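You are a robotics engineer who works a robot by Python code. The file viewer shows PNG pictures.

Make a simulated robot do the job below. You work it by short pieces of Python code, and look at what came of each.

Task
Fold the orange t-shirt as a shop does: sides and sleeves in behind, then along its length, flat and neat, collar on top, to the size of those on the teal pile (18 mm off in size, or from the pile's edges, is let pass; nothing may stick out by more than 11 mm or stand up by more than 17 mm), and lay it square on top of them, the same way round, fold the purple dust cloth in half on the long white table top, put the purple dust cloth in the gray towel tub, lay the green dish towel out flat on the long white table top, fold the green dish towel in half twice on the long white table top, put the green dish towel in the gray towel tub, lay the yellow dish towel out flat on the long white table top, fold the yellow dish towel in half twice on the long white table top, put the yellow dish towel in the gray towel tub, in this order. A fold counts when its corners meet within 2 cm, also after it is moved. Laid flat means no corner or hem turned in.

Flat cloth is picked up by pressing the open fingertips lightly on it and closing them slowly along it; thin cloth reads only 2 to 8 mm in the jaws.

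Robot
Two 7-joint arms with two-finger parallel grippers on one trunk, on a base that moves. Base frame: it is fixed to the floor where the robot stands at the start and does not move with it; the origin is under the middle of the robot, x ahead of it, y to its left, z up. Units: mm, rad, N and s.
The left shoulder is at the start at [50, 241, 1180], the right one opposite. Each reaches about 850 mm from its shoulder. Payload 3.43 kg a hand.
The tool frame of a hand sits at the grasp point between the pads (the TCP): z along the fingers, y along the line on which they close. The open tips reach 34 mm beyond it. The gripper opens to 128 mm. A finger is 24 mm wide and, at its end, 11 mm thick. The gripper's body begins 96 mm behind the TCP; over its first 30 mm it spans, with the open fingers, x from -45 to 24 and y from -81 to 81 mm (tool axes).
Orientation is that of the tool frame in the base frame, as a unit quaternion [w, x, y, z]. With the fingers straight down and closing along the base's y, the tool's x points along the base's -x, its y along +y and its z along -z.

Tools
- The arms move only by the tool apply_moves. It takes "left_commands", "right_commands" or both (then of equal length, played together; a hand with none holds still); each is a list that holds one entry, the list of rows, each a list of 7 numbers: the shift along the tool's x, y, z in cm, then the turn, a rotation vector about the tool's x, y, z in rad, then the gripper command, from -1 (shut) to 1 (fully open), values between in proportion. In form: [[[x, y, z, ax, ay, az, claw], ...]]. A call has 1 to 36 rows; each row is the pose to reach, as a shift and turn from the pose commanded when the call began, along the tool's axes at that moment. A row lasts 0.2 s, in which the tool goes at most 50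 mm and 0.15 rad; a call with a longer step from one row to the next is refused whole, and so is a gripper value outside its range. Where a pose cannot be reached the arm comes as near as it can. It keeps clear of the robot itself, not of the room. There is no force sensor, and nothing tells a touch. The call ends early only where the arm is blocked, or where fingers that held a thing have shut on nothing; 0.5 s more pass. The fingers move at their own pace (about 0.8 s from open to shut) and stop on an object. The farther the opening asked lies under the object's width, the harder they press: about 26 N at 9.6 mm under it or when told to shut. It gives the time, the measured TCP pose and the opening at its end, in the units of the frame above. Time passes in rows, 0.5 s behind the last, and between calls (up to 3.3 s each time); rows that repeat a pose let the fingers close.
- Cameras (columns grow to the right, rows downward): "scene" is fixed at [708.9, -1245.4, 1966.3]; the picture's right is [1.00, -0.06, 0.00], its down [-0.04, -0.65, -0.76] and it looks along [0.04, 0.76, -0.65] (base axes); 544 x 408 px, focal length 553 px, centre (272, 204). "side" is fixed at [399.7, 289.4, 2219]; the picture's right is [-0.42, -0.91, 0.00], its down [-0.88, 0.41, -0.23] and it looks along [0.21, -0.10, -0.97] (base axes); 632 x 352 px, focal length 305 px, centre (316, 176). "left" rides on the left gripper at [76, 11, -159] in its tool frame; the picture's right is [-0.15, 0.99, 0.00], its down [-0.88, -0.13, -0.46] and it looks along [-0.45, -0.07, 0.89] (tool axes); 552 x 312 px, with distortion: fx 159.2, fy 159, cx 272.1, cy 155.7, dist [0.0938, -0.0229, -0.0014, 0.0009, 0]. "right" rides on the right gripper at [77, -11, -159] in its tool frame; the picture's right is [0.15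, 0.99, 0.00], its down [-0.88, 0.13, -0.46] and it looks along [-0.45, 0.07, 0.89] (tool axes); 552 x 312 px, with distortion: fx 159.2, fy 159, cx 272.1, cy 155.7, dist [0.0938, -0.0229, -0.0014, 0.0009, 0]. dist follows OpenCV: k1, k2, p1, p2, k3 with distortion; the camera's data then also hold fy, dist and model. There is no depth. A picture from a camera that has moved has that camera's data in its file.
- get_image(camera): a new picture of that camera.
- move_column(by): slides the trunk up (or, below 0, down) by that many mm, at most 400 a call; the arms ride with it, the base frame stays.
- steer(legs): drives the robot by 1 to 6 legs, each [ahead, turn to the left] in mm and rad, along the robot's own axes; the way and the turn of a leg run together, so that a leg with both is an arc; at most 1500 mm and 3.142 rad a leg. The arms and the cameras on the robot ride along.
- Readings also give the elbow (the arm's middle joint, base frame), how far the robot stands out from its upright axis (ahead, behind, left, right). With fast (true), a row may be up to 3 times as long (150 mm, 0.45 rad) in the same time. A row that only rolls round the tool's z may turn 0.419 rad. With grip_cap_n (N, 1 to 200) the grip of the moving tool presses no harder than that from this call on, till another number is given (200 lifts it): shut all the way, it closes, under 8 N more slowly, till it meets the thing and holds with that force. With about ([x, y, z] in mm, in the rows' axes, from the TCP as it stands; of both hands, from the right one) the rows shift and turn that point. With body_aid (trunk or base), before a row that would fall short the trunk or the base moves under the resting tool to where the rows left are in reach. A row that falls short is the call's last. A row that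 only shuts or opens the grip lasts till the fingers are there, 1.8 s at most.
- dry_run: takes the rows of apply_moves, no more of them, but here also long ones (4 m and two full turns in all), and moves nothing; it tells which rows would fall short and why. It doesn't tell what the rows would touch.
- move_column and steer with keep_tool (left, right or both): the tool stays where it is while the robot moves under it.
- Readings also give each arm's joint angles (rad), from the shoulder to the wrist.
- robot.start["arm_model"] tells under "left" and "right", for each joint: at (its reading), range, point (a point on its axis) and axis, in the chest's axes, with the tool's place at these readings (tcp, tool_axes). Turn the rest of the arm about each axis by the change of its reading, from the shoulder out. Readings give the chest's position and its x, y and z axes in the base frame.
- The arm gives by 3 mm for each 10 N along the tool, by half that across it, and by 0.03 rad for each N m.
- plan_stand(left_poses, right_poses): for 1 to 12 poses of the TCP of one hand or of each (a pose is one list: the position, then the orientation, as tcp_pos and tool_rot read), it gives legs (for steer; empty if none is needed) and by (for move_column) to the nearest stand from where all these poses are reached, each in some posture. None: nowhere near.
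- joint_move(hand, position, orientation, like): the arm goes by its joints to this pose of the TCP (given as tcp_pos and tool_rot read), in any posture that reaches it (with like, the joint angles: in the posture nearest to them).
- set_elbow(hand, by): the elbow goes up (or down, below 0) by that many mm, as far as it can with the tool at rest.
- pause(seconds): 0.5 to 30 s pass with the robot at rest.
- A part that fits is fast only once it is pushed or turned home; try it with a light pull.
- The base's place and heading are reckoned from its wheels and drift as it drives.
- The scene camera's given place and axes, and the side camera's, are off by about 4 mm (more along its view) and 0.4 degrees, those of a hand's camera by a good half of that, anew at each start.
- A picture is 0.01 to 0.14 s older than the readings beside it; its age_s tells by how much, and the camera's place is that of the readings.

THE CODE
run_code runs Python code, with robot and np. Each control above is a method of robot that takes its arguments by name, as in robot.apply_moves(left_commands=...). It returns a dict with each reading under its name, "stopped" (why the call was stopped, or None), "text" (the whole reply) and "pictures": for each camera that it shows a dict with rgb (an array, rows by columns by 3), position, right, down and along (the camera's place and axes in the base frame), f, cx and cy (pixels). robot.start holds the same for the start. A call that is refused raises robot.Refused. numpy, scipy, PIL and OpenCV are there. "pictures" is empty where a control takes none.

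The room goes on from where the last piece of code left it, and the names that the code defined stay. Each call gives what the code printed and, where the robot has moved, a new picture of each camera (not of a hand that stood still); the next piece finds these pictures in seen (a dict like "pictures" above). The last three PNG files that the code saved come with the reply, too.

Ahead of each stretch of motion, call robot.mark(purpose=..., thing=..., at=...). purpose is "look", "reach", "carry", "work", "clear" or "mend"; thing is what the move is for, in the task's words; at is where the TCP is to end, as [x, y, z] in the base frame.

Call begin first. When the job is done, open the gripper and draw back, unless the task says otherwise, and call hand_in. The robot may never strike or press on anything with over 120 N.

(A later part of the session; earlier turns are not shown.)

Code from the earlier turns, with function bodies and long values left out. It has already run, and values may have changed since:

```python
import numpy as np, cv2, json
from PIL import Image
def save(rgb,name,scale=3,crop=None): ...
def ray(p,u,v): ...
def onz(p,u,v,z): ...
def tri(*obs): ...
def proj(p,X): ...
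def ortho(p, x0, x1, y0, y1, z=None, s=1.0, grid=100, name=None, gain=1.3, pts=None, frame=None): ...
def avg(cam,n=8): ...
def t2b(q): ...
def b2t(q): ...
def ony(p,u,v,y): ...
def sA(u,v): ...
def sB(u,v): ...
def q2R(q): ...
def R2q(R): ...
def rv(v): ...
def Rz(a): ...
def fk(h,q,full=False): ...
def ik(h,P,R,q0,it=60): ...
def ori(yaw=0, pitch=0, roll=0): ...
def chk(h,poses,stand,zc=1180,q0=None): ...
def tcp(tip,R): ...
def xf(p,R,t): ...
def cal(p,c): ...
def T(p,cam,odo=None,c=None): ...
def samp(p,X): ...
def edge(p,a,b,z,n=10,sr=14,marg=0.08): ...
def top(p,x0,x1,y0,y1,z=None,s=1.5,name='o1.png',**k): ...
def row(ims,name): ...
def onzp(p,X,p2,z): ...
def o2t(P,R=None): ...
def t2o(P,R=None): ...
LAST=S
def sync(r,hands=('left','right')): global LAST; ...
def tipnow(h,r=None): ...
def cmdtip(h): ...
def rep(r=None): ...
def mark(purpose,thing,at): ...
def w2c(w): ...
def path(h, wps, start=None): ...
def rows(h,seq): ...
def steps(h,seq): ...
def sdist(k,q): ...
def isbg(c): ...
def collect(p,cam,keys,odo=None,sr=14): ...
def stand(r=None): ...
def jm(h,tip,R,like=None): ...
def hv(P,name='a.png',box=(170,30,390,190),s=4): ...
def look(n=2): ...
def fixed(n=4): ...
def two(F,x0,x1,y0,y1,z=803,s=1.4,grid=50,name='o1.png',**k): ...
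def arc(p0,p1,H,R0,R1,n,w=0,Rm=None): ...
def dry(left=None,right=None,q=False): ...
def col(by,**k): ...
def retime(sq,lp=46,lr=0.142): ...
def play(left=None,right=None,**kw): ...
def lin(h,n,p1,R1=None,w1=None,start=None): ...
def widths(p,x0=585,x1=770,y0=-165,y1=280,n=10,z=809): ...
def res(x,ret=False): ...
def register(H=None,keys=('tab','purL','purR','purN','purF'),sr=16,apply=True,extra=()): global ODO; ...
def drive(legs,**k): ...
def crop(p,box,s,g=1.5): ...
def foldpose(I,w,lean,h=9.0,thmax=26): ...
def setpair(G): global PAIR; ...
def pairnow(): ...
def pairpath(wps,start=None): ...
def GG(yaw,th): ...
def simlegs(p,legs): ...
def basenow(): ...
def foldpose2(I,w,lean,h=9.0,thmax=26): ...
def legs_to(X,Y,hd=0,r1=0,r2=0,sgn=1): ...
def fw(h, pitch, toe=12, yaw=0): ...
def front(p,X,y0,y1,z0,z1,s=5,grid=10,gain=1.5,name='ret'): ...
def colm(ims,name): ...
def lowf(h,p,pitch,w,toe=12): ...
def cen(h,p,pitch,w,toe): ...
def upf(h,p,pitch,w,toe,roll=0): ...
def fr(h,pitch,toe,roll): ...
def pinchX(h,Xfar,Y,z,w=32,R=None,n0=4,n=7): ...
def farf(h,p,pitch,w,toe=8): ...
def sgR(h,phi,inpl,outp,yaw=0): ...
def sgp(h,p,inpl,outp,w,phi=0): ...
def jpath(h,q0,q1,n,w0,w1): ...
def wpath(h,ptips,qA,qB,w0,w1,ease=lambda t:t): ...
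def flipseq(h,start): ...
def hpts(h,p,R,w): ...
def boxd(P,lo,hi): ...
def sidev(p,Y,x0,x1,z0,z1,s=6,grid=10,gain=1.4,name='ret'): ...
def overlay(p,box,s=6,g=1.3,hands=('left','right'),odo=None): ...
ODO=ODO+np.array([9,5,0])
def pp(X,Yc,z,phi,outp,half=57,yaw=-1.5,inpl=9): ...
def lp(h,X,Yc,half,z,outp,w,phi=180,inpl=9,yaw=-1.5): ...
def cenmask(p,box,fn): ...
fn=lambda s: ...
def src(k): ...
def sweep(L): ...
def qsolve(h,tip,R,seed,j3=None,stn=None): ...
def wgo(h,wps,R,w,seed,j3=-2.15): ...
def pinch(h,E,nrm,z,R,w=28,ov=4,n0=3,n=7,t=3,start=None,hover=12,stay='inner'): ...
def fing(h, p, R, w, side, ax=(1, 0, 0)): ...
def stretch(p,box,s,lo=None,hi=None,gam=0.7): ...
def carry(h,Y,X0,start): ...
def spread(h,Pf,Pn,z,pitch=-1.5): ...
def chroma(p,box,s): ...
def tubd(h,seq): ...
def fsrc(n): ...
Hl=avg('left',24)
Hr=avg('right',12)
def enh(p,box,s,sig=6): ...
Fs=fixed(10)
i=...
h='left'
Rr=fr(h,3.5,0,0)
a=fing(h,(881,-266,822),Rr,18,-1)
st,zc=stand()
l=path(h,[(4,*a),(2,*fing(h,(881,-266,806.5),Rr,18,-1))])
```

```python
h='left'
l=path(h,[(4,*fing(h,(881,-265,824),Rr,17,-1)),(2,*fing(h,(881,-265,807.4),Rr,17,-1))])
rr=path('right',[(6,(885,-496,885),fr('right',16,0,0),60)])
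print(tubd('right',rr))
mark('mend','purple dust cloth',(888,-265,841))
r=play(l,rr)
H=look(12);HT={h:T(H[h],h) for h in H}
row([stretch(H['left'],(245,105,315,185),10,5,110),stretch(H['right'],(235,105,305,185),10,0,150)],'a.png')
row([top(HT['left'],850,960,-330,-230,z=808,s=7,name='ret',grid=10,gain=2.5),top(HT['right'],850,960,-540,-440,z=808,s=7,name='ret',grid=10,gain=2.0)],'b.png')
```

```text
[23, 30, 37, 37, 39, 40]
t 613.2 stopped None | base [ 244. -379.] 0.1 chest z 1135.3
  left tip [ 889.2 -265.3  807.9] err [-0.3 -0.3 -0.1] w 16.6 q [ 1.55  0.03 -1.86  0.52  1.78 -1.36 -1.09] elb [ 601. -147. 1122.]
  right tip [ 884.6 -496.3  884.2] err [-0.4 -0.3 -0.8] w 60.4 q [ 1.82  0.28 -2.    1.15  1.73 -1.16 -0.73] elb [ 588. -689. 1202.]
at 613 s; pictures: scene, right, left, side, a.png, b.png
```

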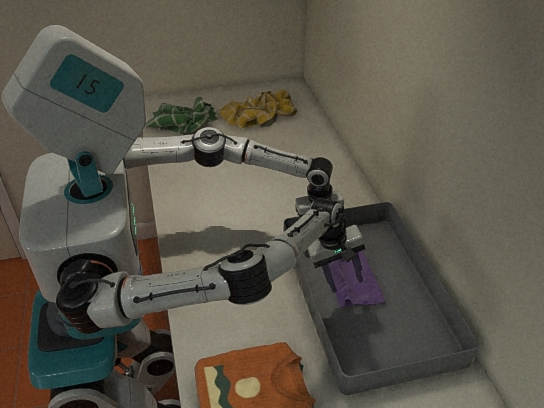

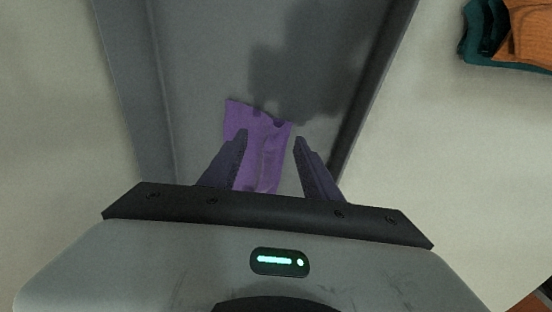

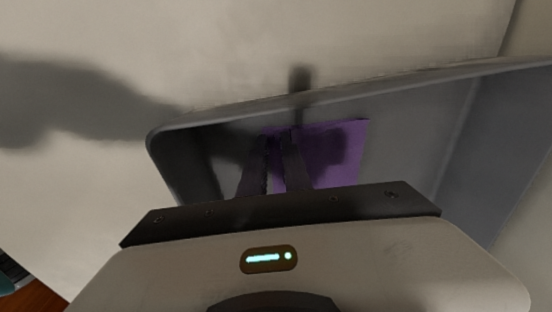

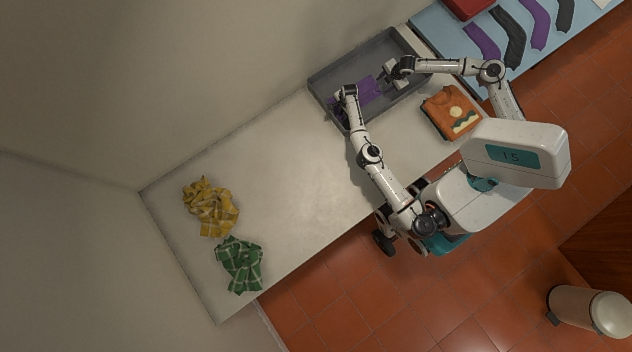

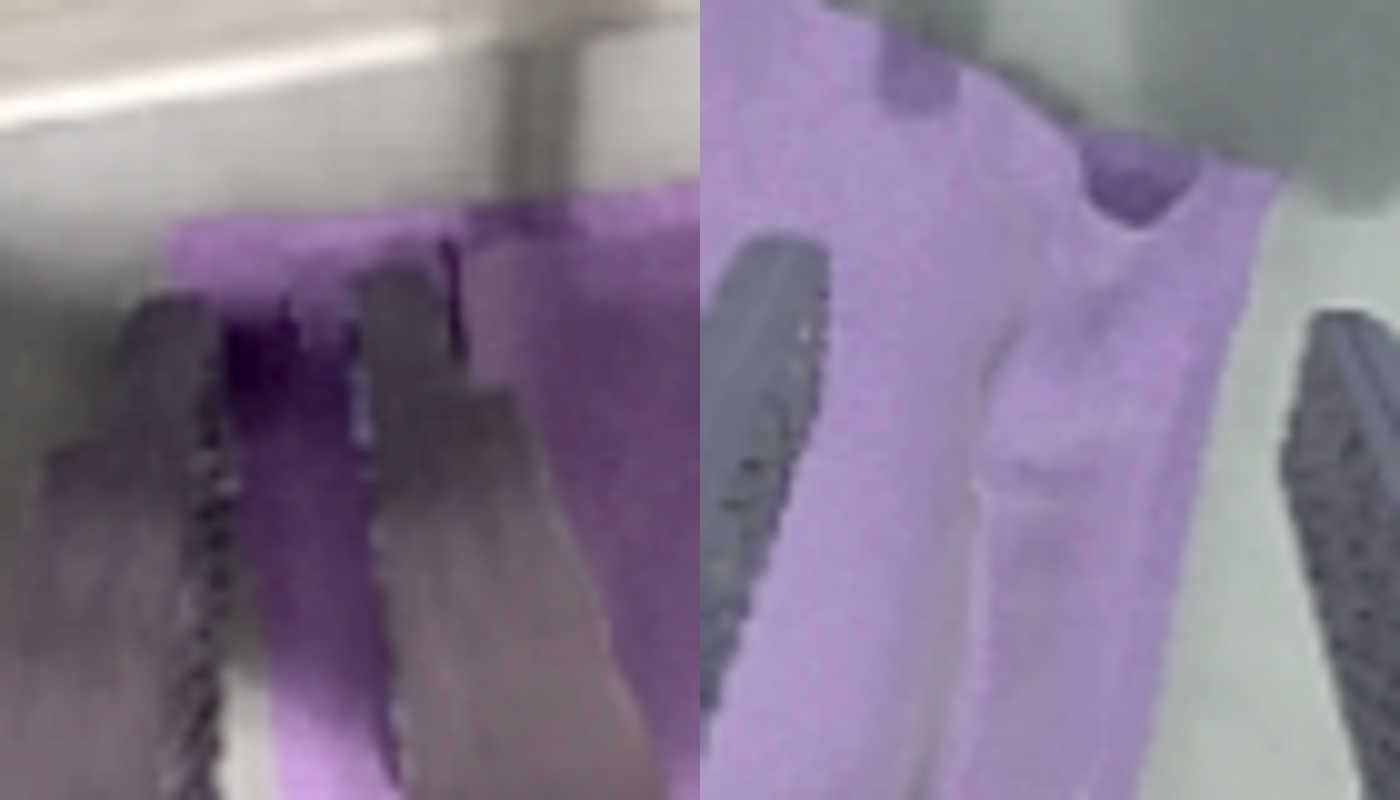

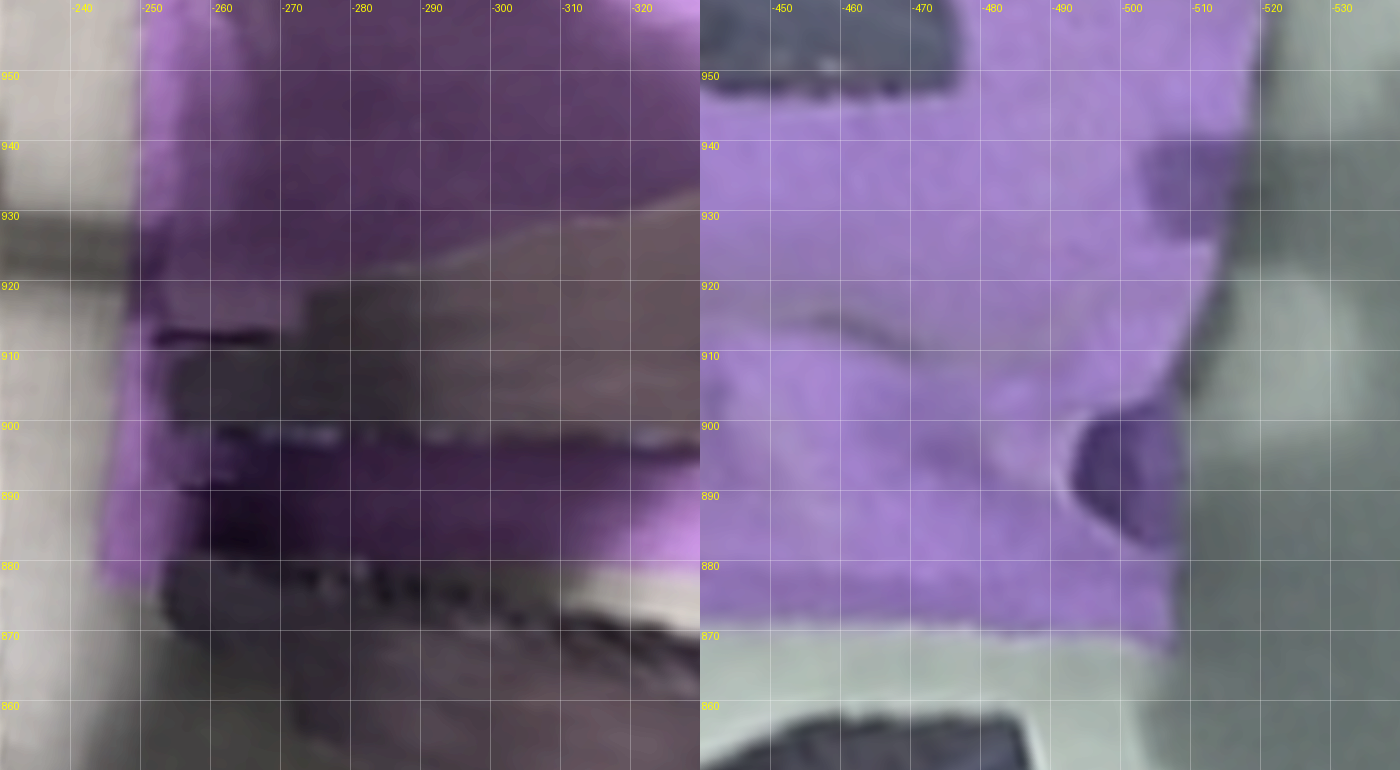

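```python
h='left'
p0=cmdtip(h)[0]
e=fing(h,(880.5,-265,807.3),Rr,6,-1)
m=fing(h,(881,-265,807.3),Rr,11.5,-1)
l=[(p0,Rr,11.5),(m[0],Rr,6),e,e,e]
l+=path(h,[(2,e[0]+[0,0,18],Rr,6),(4,(880,-268,885),fr(h,16,0,0),60)],start=e)
print(tubd(h,l))
r=play(l)
H=look(12);HT={h:T(H[h],h) for h in H};F=fixed(10)
row([stretch(H['left'],(245,95,315,175),10,5,130),stretch(F['scene'],(320,240,400,320),10,15,120)],'a.png')
row([top(HT['left'],850,960,-330,-230,z=808,s=7,name='ret',grid=10,gain=2.5),top(F['side'],850,960,-330,-230,z=808,s=7,name='ret',grid=10,gain=2.0)],'b.png')
```

```text
[33, 33, 33, 33, 33, 33, 33, 33, 34, 36, 35]
t 620.7 stopped None | base [ 244. -379.] 0.1 chest z 1135.0
  left tip [ 879.9 -269.   883.9] err [-0.1 -1.  -1.1] w 59.5 q [ 1.77  0.29 -1.91  1.16  1.65 -1.21 -0.7 ] elb [ 588.  -67. 1189.]
  right tip [ 884.9 -496.1  883.6] err [-0.1 -0.1 -1.4] w 60.4 q [ 1.82  0.28 -2.    1.15  1.73 -1.16 -0.73] elb [ 588. -688. 1202.]
at 621 s; pictures: scene, left, side, a.png, b.png
```

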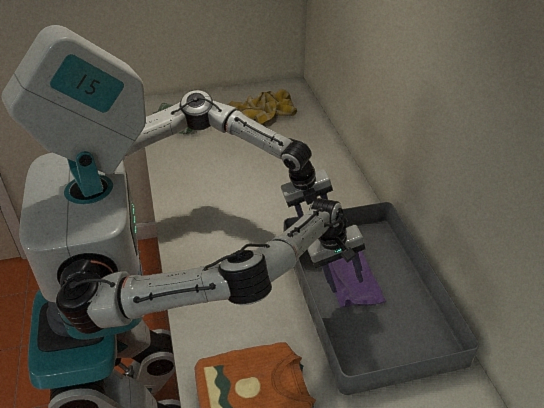

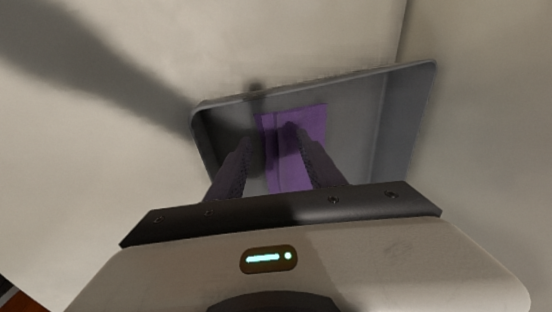

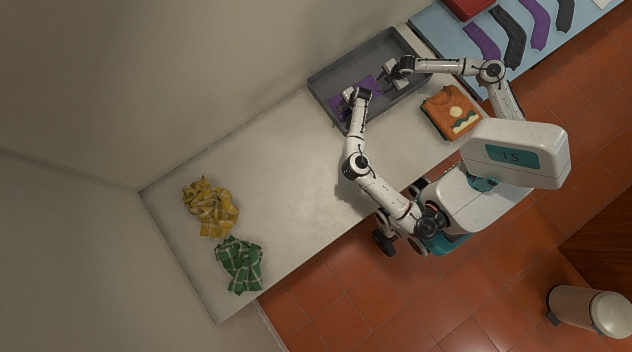

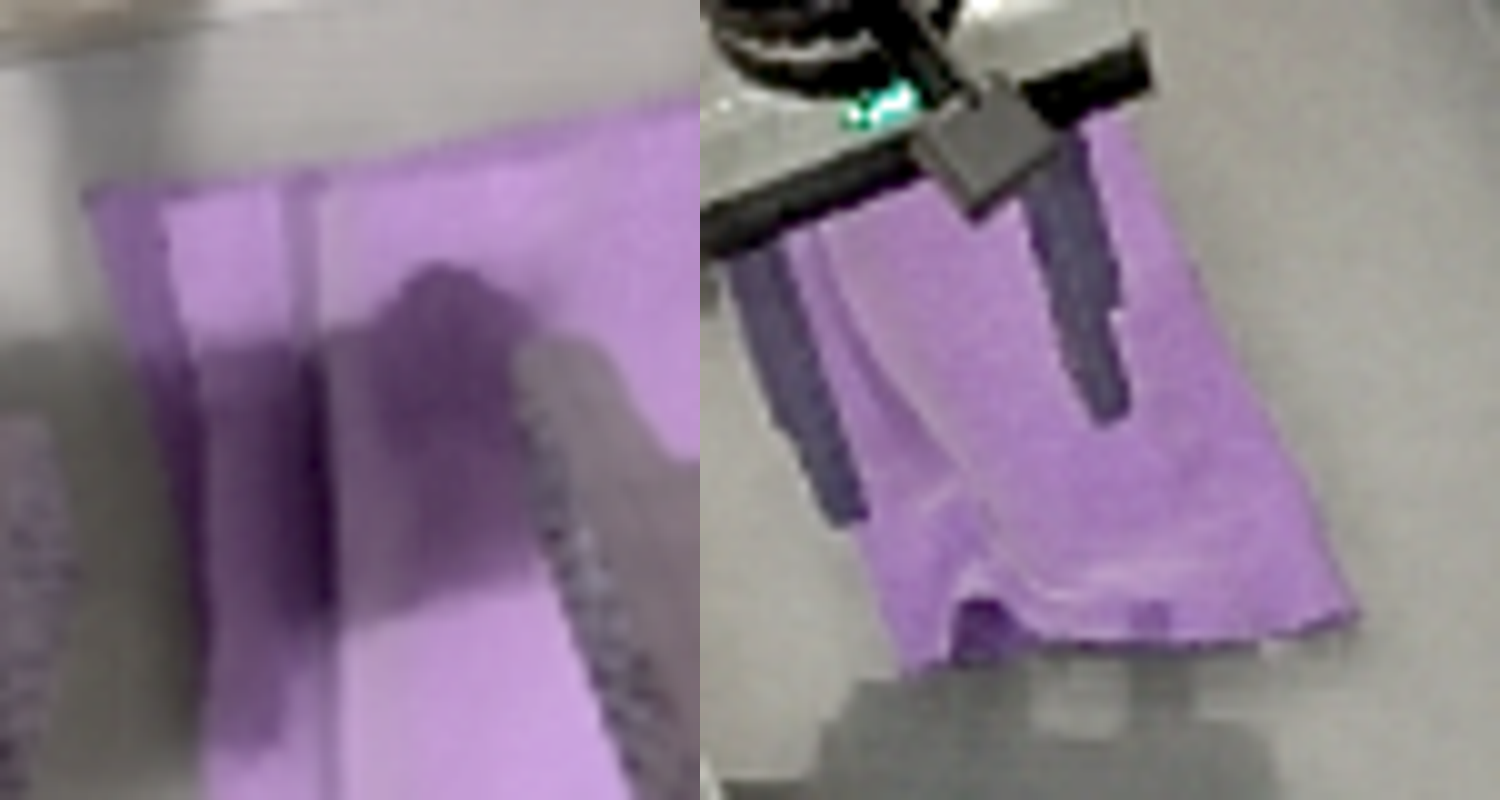

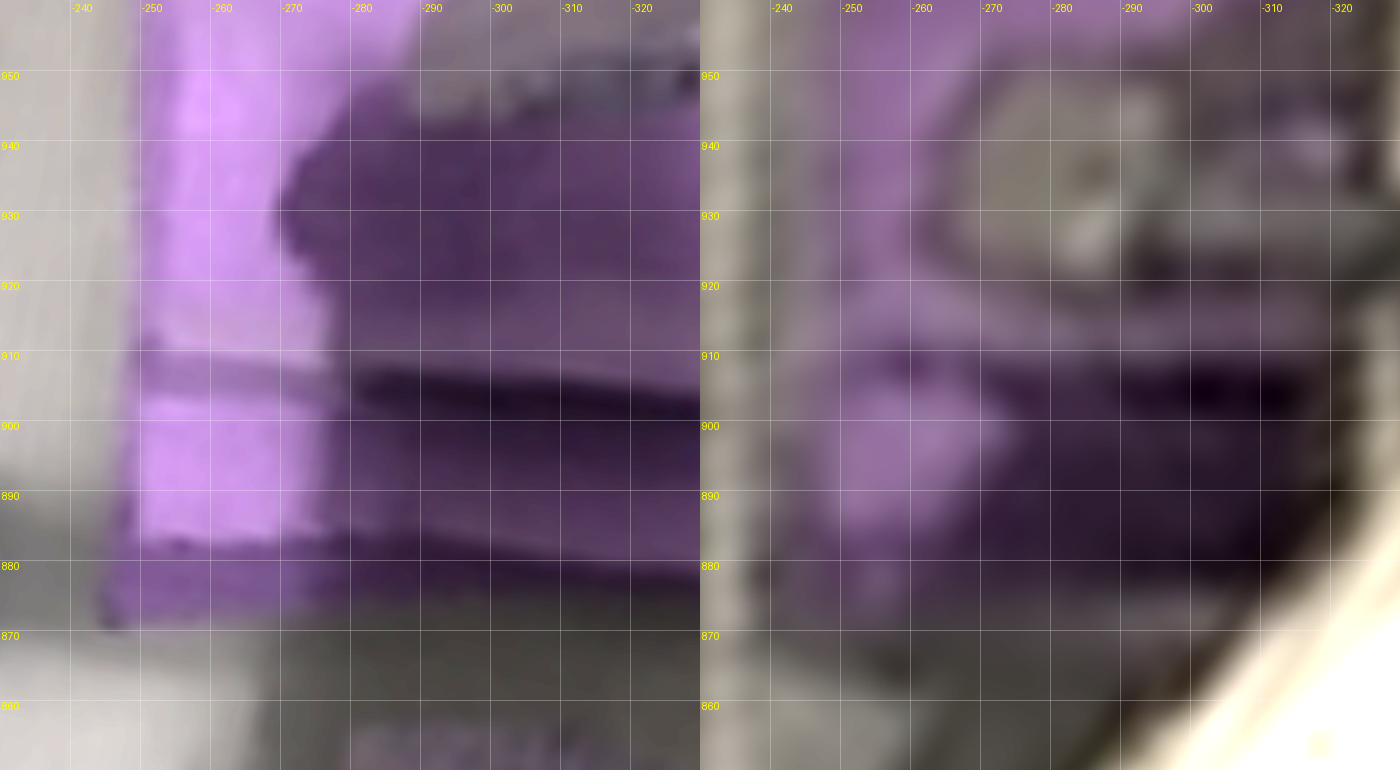

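```python
F=fixed(24)
top(F['side'],400,1100,330,700,z=815,s=2.2,name='ret',grid=50,gain=1.9).rotate(0).save('a.png')
top(F['side'],420,750,370,670,z=815,s=4,name='b.png',grid=50,gain=2.3)
stretch(F['scene'],(130,80,310,145),9,10,170).save('c.png')
```

```text
at 621 s; pictures: a.png, b.png, c.png
```

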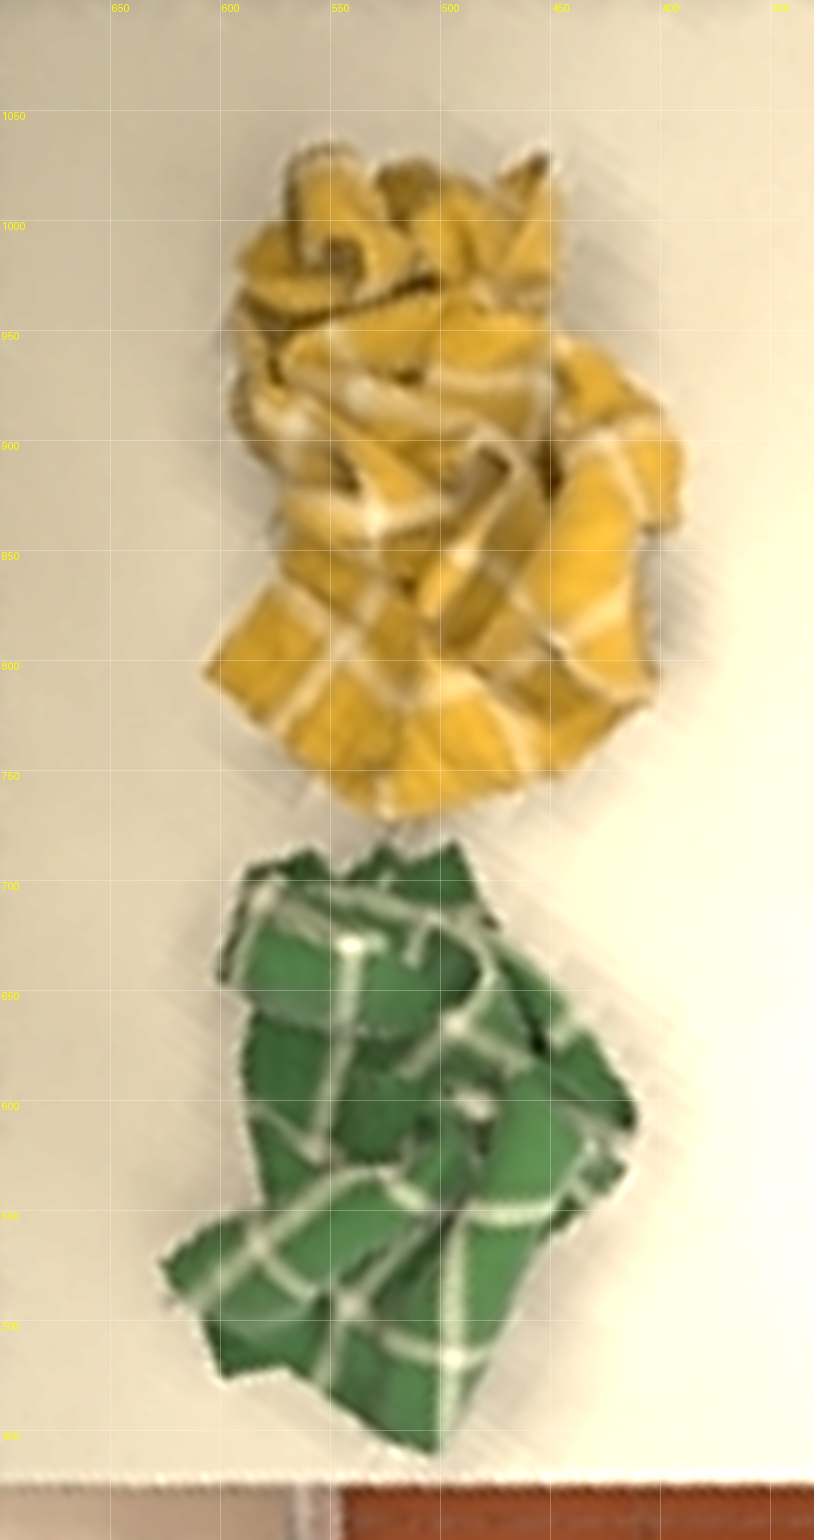

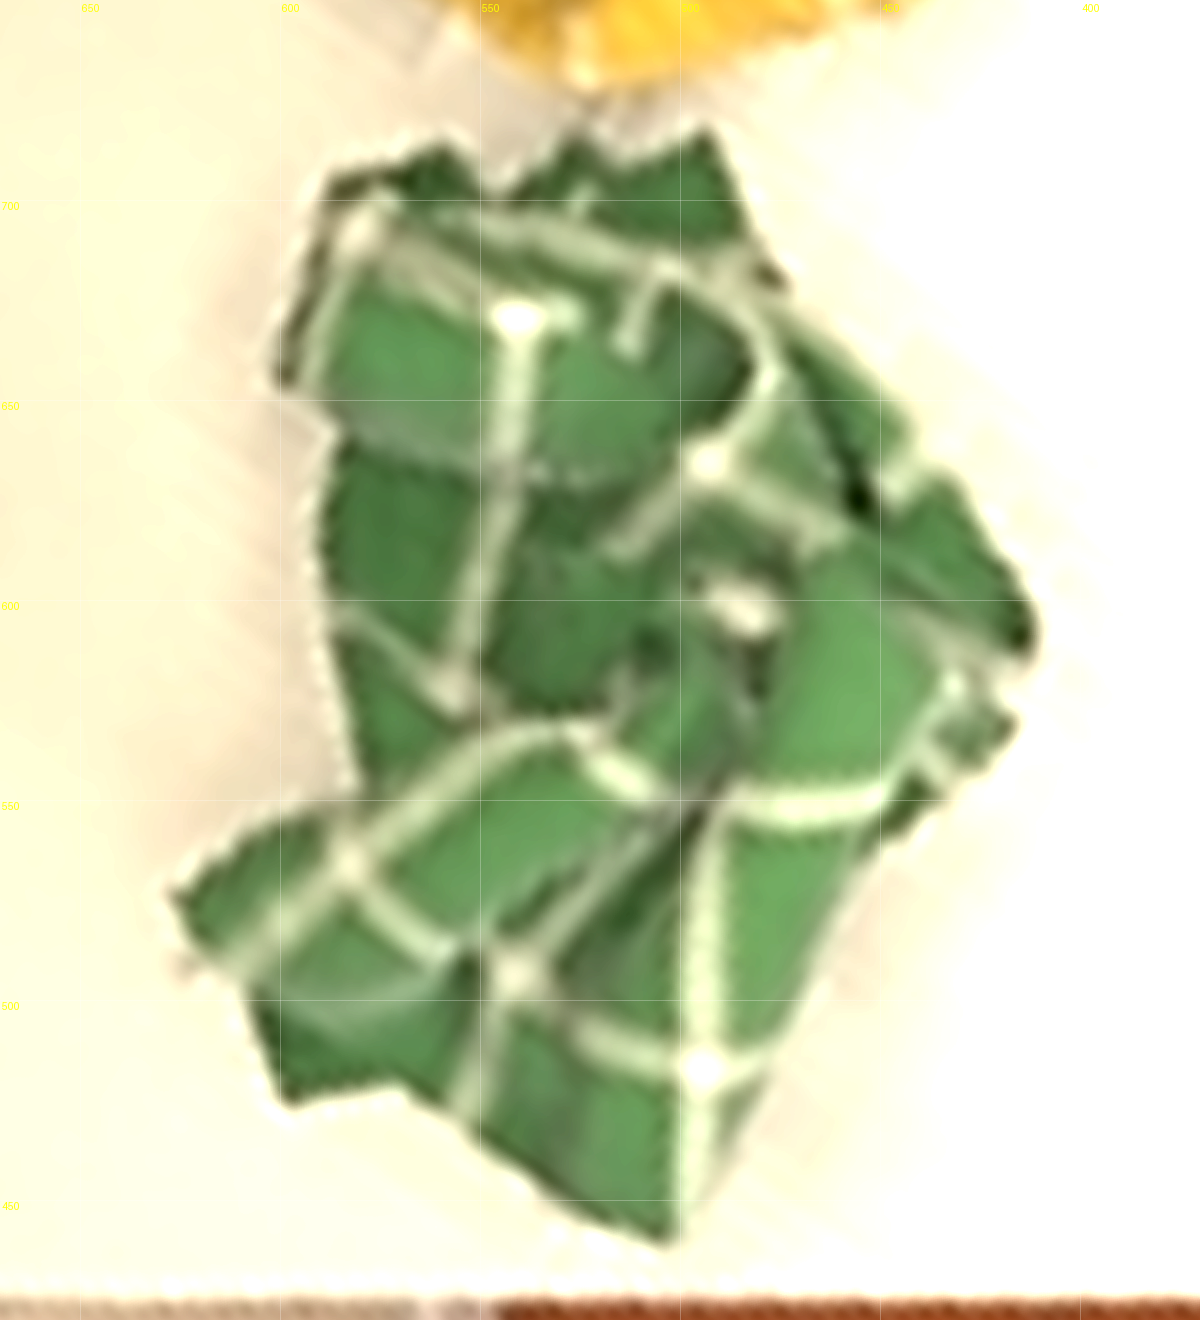

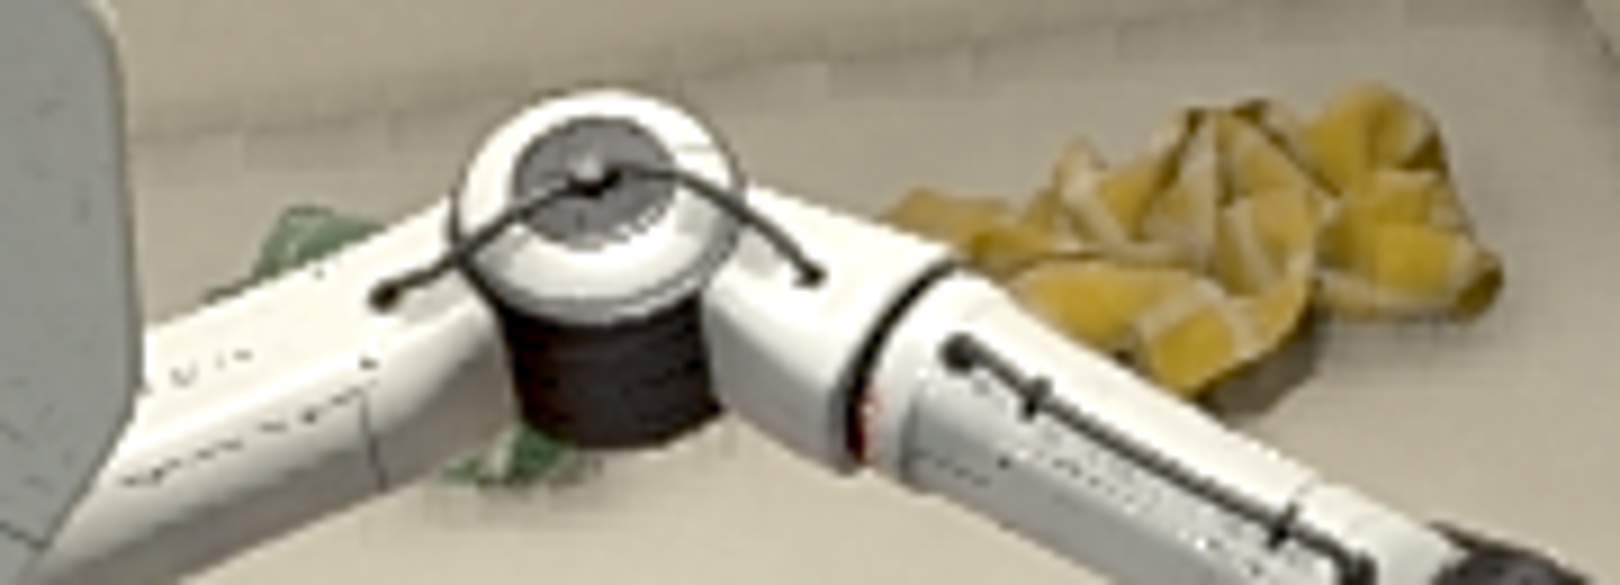

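```python
top(F['side'],-1100,500,-1100,900,z=0,s=0.6,name='a.png',grid=200,gain=1.6)
for h in ('left','right'):
    am=robot.start['arm_model'][h]
    print(h,[np.round(j['range'],2).tolist() for j in (am['joints'] if 'joints' in am else [])] or am)
print({k:v for k,v in LAST.items() if 'stand' in k or 'out' in k})
Lg_=legs_to(150,150,0,r1=-90,r2=90);print(np.round(Lg_,2),sweep(Lg_))
```

```text
left {'at': [-0.42359, 2.25409, 0.77894, 2.04832, 2.22233, -1.48702, 0.85643], 'range': [[-1.15192, 2.96706], [-0.40143, 2.56563], [-2.56563, 2.56563], [0.03491, 2.51327], [-2.86234, 2.86234], [-2.00713, 2.00713], [-3.00197, 3.00197]], 'point': [[50.0, 176.7, 0.0], [50.0, 241.1, 0.0], [74.1, 313.3, 53.5], [147.9, 472.7, 182.5], [223.5, 410.3, 186.6], [357.3, 257.3, 169.7], [357.3, 257.3, 114.7]], 'axis': [[0.0, -1.0, 0.0], [0.9116, 0.0, -0.411], [-0.2595, -0.7755, -0.5756], [0.4137, 0.4493, -0.7918], [-0.6558, 0.7503, 0.0831], [-0.753, -0.658, -0.0009], [-0.001, -0.0002, 1.0]], 'slides': [False, False, False, False, False, False, False], 'tcp': [357.5, 257.3, -66.3], 'tool_axes': [[-1.0, -0.0039, -0.001], [-0.0039, 1.0, 0.0002], [0.001, 0.0002, -1.0]]}
right {'at': [2.13593, 0.22113, -1.5509, 1.59087, -1.01334, 1.69367, -1.72997], 'range': [[-1.15192, 2.96706], [-0.40143, 2.56563], [-2.56563, 2.56563], [0.03491, 2.51327], [-2.86234, 2.86234], [-2.00713, 2.00713], [-3.00197, 3.00197]], 'point': [[50.0, -176.8, 0.0], [50.0, -241.2, 0.0], [126.6, -261.6, 48.6], [308.9, -289.6, 164.6], [340.6, -199.6, 187.0], [372.9, 0.3, 212.3], [372.9, 0.3, 157.3]], 'axis': [[0.0, -1.0, 0.0], [0.5355, 0.0, -0.8445], [0.824, -0.2194, 0.5224], [-0.5391, -0.0194, 0.842], [0.158, 0.9797, 0.1238], [-0.9872, 0.1592, -0.0001], [0.0003, 0.0012, -1.0]], 'slides': [False, False, False, False, False, False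, False], 'tcp': [372.9, 0.5, -23.7], 'tool_axes': [[-1.0, 0.0008, -0.0003], [0.0008, 1.0, 0.0012], [0.0003, 0.0012, -1.0]]}
{"left joints allow a turn about the tool's z of": [2.269, -3.665], 'stands out': [680.0, 280.0, 380.0, 380.0]}
[[-157.05    1.75]
 [ 536.96    0.  ]
 [ 157.29   -1.75]] [(218, -382, 17), (195, -394, 33), (175, -411, 50), (162, -433, 67), (155, -458, 83), (156, -484, 100), (140, -396, 100), (124, -308, 100), (109, -220, 100), (93, -132, 100), (77, -44, 100), (61, 44, 100), (61, 70, 83), (67, 96, 67), (81, 118, 50), (100, 135, 33), (124, 146, 17), (150, 150, 0)]
at 621 s; pictures: a.png
```

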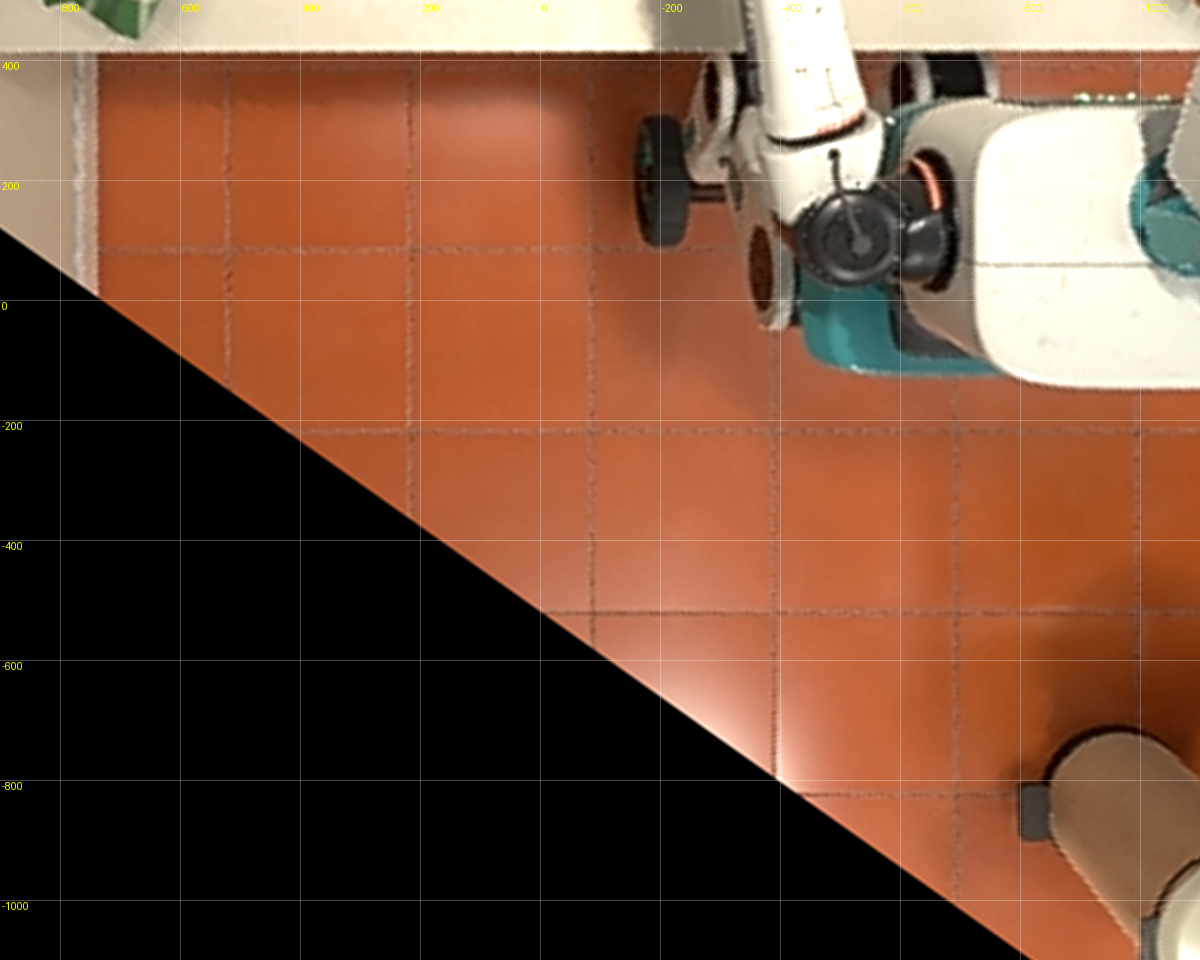

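```python
l=path('left',[(2,(868,-262,925),fr('left',16,0,0),60),(6,(690,-195,965),fr('left',4,0,0),44)])
rr=path('right',[(2,(872,-502,925),fr('right',16,0,0),60),(6,(660,-545,965),fr('right',4,0,0),44)])
print(tubd('left',l),tubd('right',rr))
Lg_=legs_to(165,150,0,r1=-125,r2=110);print(np.round(Lg_,2),sweep(Lg_))
assert dry(l,rr)
mark('clear','purple dust cloth',(690,-195,1000))
play(l,rr,show=False)
mark('reach','green dish towel',(610,335,1080))
col(80)
drive(Lg_)
F=fixed(6)
row([overlay(F['side'],(190,150,400,330),4),overlay(F['scene'],(60,20,330,230),3.4)],'a.png')
```

```text
[36, 44, 46, 56, 77, 85, 98, 106] [46, 48, 46, 57, 77, 92, 115, 126]
[[-210.78    1.69]
 [ 549.17    0.  ]
 [ 185.77   -1.69]] [(210, -384, 16), (178, -398, 32), (151, -421, 48), (132, -450, 65), (121, -483, 81), (120, -518, 97), (110, -427, 97), (99, -337, 97), (88, -246, 97), (77, -155, 97), (67, -64, 97), (56, 27, 97), (56, 58, 81), (66, 87, 65), (83, 113, 48), (106, 133, 32), (134, 146, 16), (165, 150, 0)]
left steps (np.float64(43.7), 0.05) right steps (np.float64(49.7), 0.05) every row is in reach
t 624.5 stopped None | base [ 244. -379.] 0.1 chest z 1213.9
  left tip [ 690.4 -195.6 1043. ] err [0. 0. 0.] w 43.6 q [ 2.06  0.73 -1.87  1.86  1.87 -1.48 -0.51] elb [ 508.   55. 1324.]
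  right tip [ 659.8 -544.8 1043.5] err [0. 0. 0.] w 44.5 q [ 2.19  0.7  -1.98  1.97  1.94 -1.39 -0.42] elb [ 499. -806. 1352.]
t 635.8 stopped None | base [166. 152.] -0.9 chest z 1213.9
  left tip [ 616.7  326.1 1043.8] err [0. 0. 0.] w 43.6 q [ 2.06  0.73 -1.87  1.86  1.87 -1.48 -0.51] elb [ 439.  581. 1323.]
  right tip [ 579.8  -23.  1044.1] err [0. 0. 0.] w 44.5 q [ 2.19  0.71 -1.98  1.98  1.94 -1.39 -0.43] elb [ 414. -283. 1351.]
at 636 s; pictures: scene, right, left, side, a.png
```

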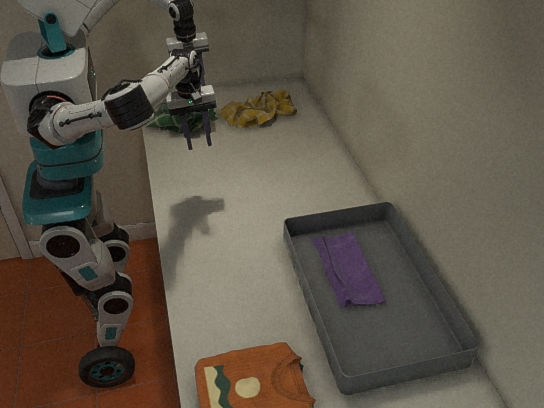

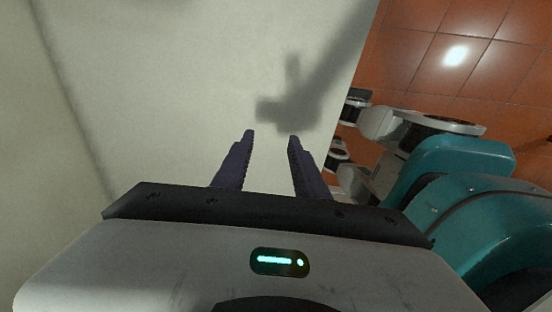

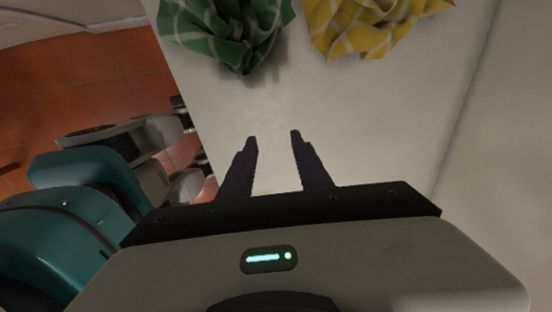

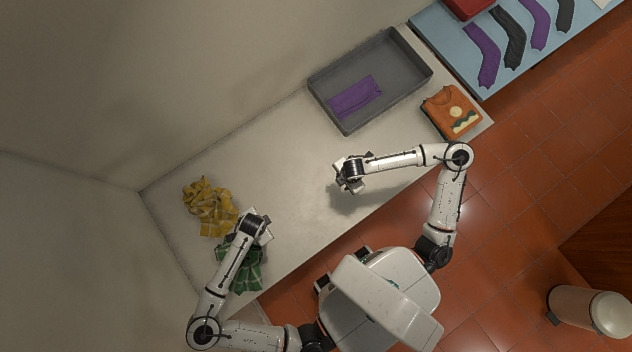

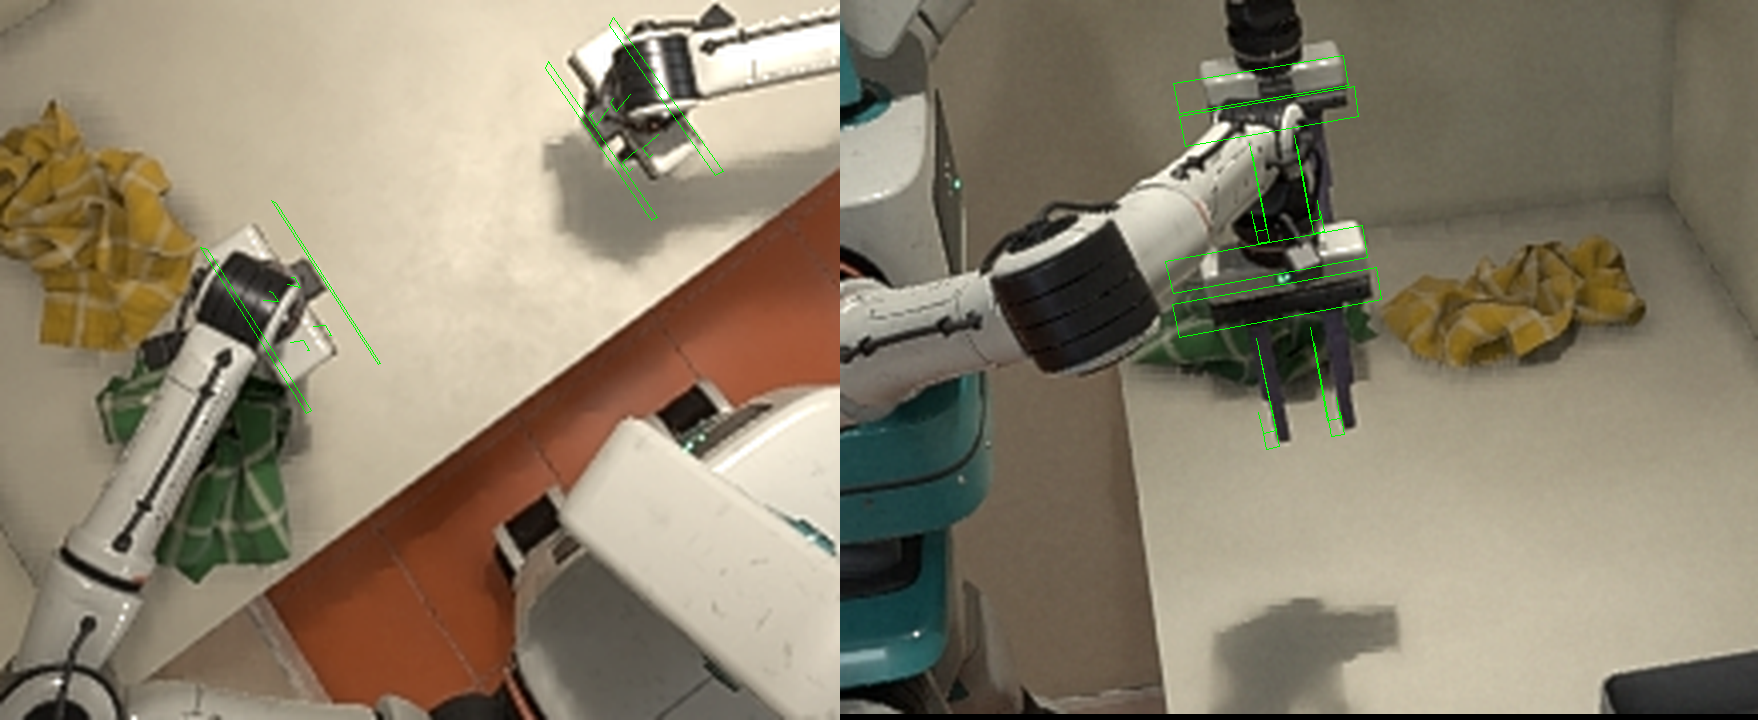

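```python
H=look(10);F=fixed(10)
print(ODO, fsrc('register'))
for h,(a,b) in (('left',(150,520)),('right',(-250,150))):
    e=edge(T(H[h],h),(426,a),(426,b),800.5,n=10,sr=30);print(h,e[:,:2].round(1).T)
e=edge(F['side'],(426,-500),(426,560),800.5,n=14,sr=20);print('side',e[:,:2].round(1).T)
row([top(T(H['left'],'left'),400,1100,330,640,z=805,s=1.8,name='ret',grid=50,gain=2.0),top(F['side'],400,1100,330,640,z=805,s=1.8,name='ret',grid=50,gain=1.7)],'a.png')
```

```text
[ 10.137 -12.449  -0.166] def register(H=None,keys=('tab','purL','purR','purN','purF'),sr=16,apply=True,extra=()):
    global ODO
    H=H or look(4);o=ODO.copy()
    for it in range(2):
        ob=[(H[c],c,collect(H[c],c,keys,o,sr=sr if it==0 else 8)) for c in H]
        def f(x): return np.r_[[sdist(k,onz(T(p,c,o+x),u,v,ZR[k]))/2 for p,c,b in ob for k,u,v in b],x[:2]/20,x[2]/.03]
        r=least_squares(f,np.zeros(3),loss='soft_l1',x_scale=[3,3,.005]);o=o+r.x
    b=np.r_[LAST['robot x, y, heading'][:2],0];d=Rz(o[2])@b+np.r_[o[:2],0]-o2t(b)
    print('register n',[len(b) for p,c,b in ob],'base shift',d[:2].round(1),'turn deg',round(np.degrees(o[2]-ODO[2]),2),'rms',round(2*np.std(r.fun[:-3]),2))
    if apply: ODO=o
left [[418.4 418.3 418.4 418.4 418.  418.5 417.5 417.8 417.6 417.5]
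 [179.6 214.1 248.7 283.2 317.7 352.3 386.8 421.3 455.9 490.4]]
right [[ 415.2  415.6  415.4  415.2  415.3  414.5  414.6  414.5  414.3  414.3]
 [-218.  -180.7 -143.3 -106.   -68.7  -31.3    6.    43.3   80.7  118. ]]
side [[ 426.8  427.   427.3  425.7  426.1  426.1  426.1  426.1  426.   426.   425.8  425.6  425.6  425.5]
 [-415.2 -346.7 -278.2 -209.7 -141.2  -72.7   -4.2   64.2  132.7  201.2  269.7  338.2  406.7  475.2]]
at 636 s; pictures: a.png
```

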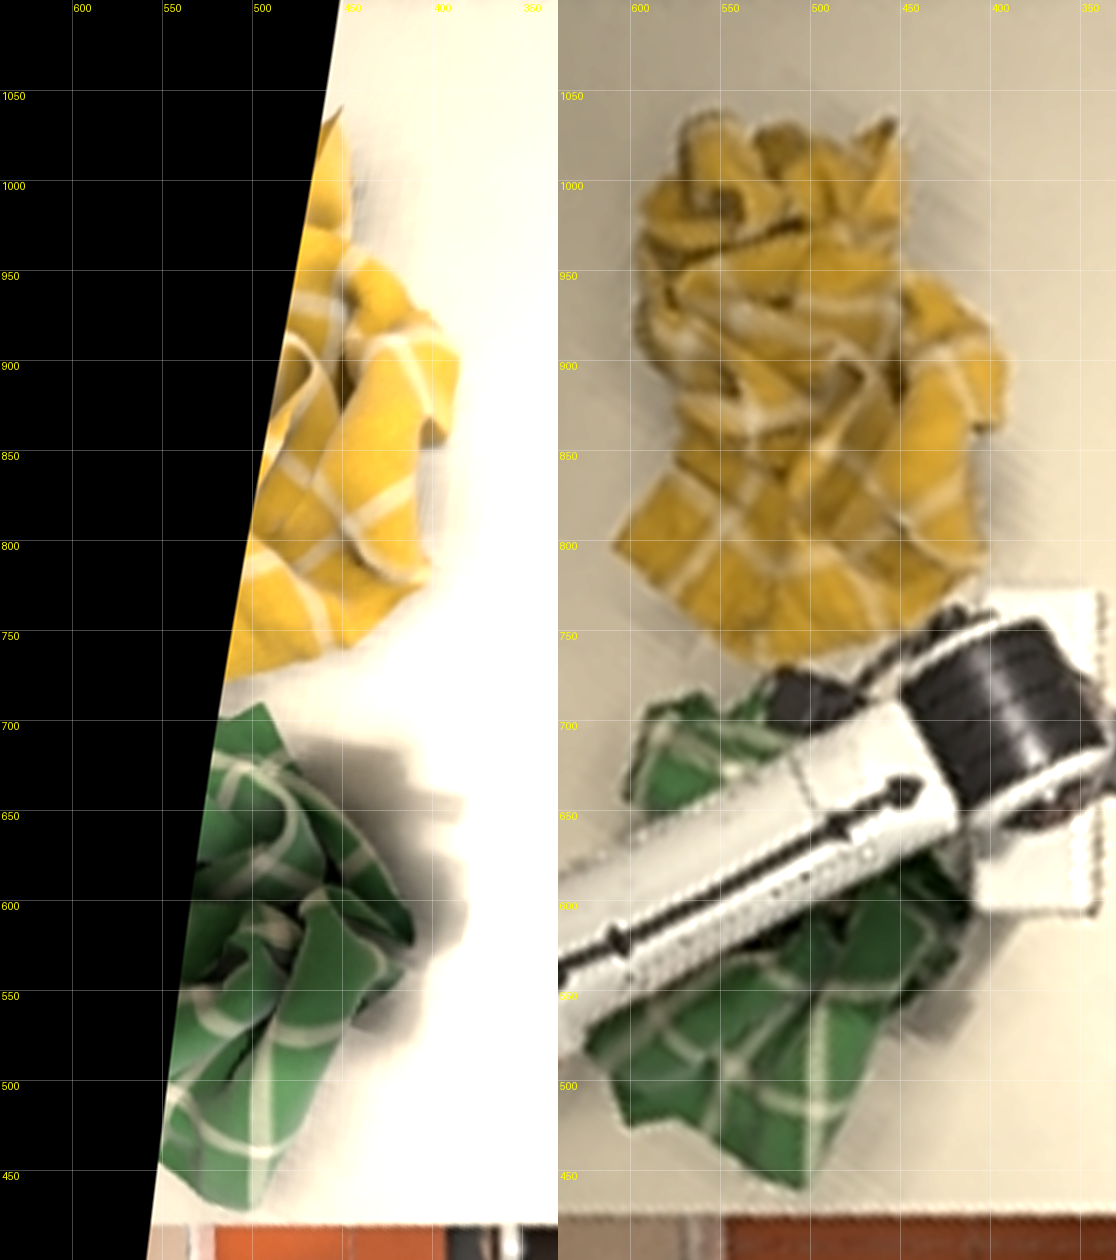

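```python
ODO=ODO+[9.3,0,0]
h='left'
l=path(h,[(5,(625,470,990),fr(h,2,0,0),44)])
st,zc=stand();chk(h,[(tcp(*x[:2]),x[1]) for x in l[-1:]],st,zc,LAST[h+'_joint angles'])
mark('reach','green dish towel',(625,470,1024))
play(l)
H1=avg('left',16);G1=T(H1,'left')
top(G1,410,780,370,660,z=815,s=3.6,name='a.png',grid=50,gain=2.2)
stretch(H1,(120,0,420,170),5,3,150).save('b.png')
```

```text
left [ 624.  470. 1024.] err 0.0 0.0 q [ 2.01  1.09 -1.98  1.85  1.74 -1.48 -0.84] elb [ 379.  655. 1275.]
t 637.2 stopped None | base [175. 152.] -0.9 chest z 1213.7
  left tip [625.  470.6 989.5] err [-0.   0.6 -0.5] w 43.6 q [ 2.01  1.09 -1.98  1.85  1.74 -1.48 -0.84] elb [ 379.  655. 1274.]
  right tip [ 589.3  -23.4 1044. ] err [ 0.2 -0.3 -0.1] w 44.5 q [ 2.19  0.71 -1.98  1.98  1.94 -1.39 -0.43] elb [ 423. -283. 1351.]
at 637 s; pictures: scene, left, side, a.png, b.png
```

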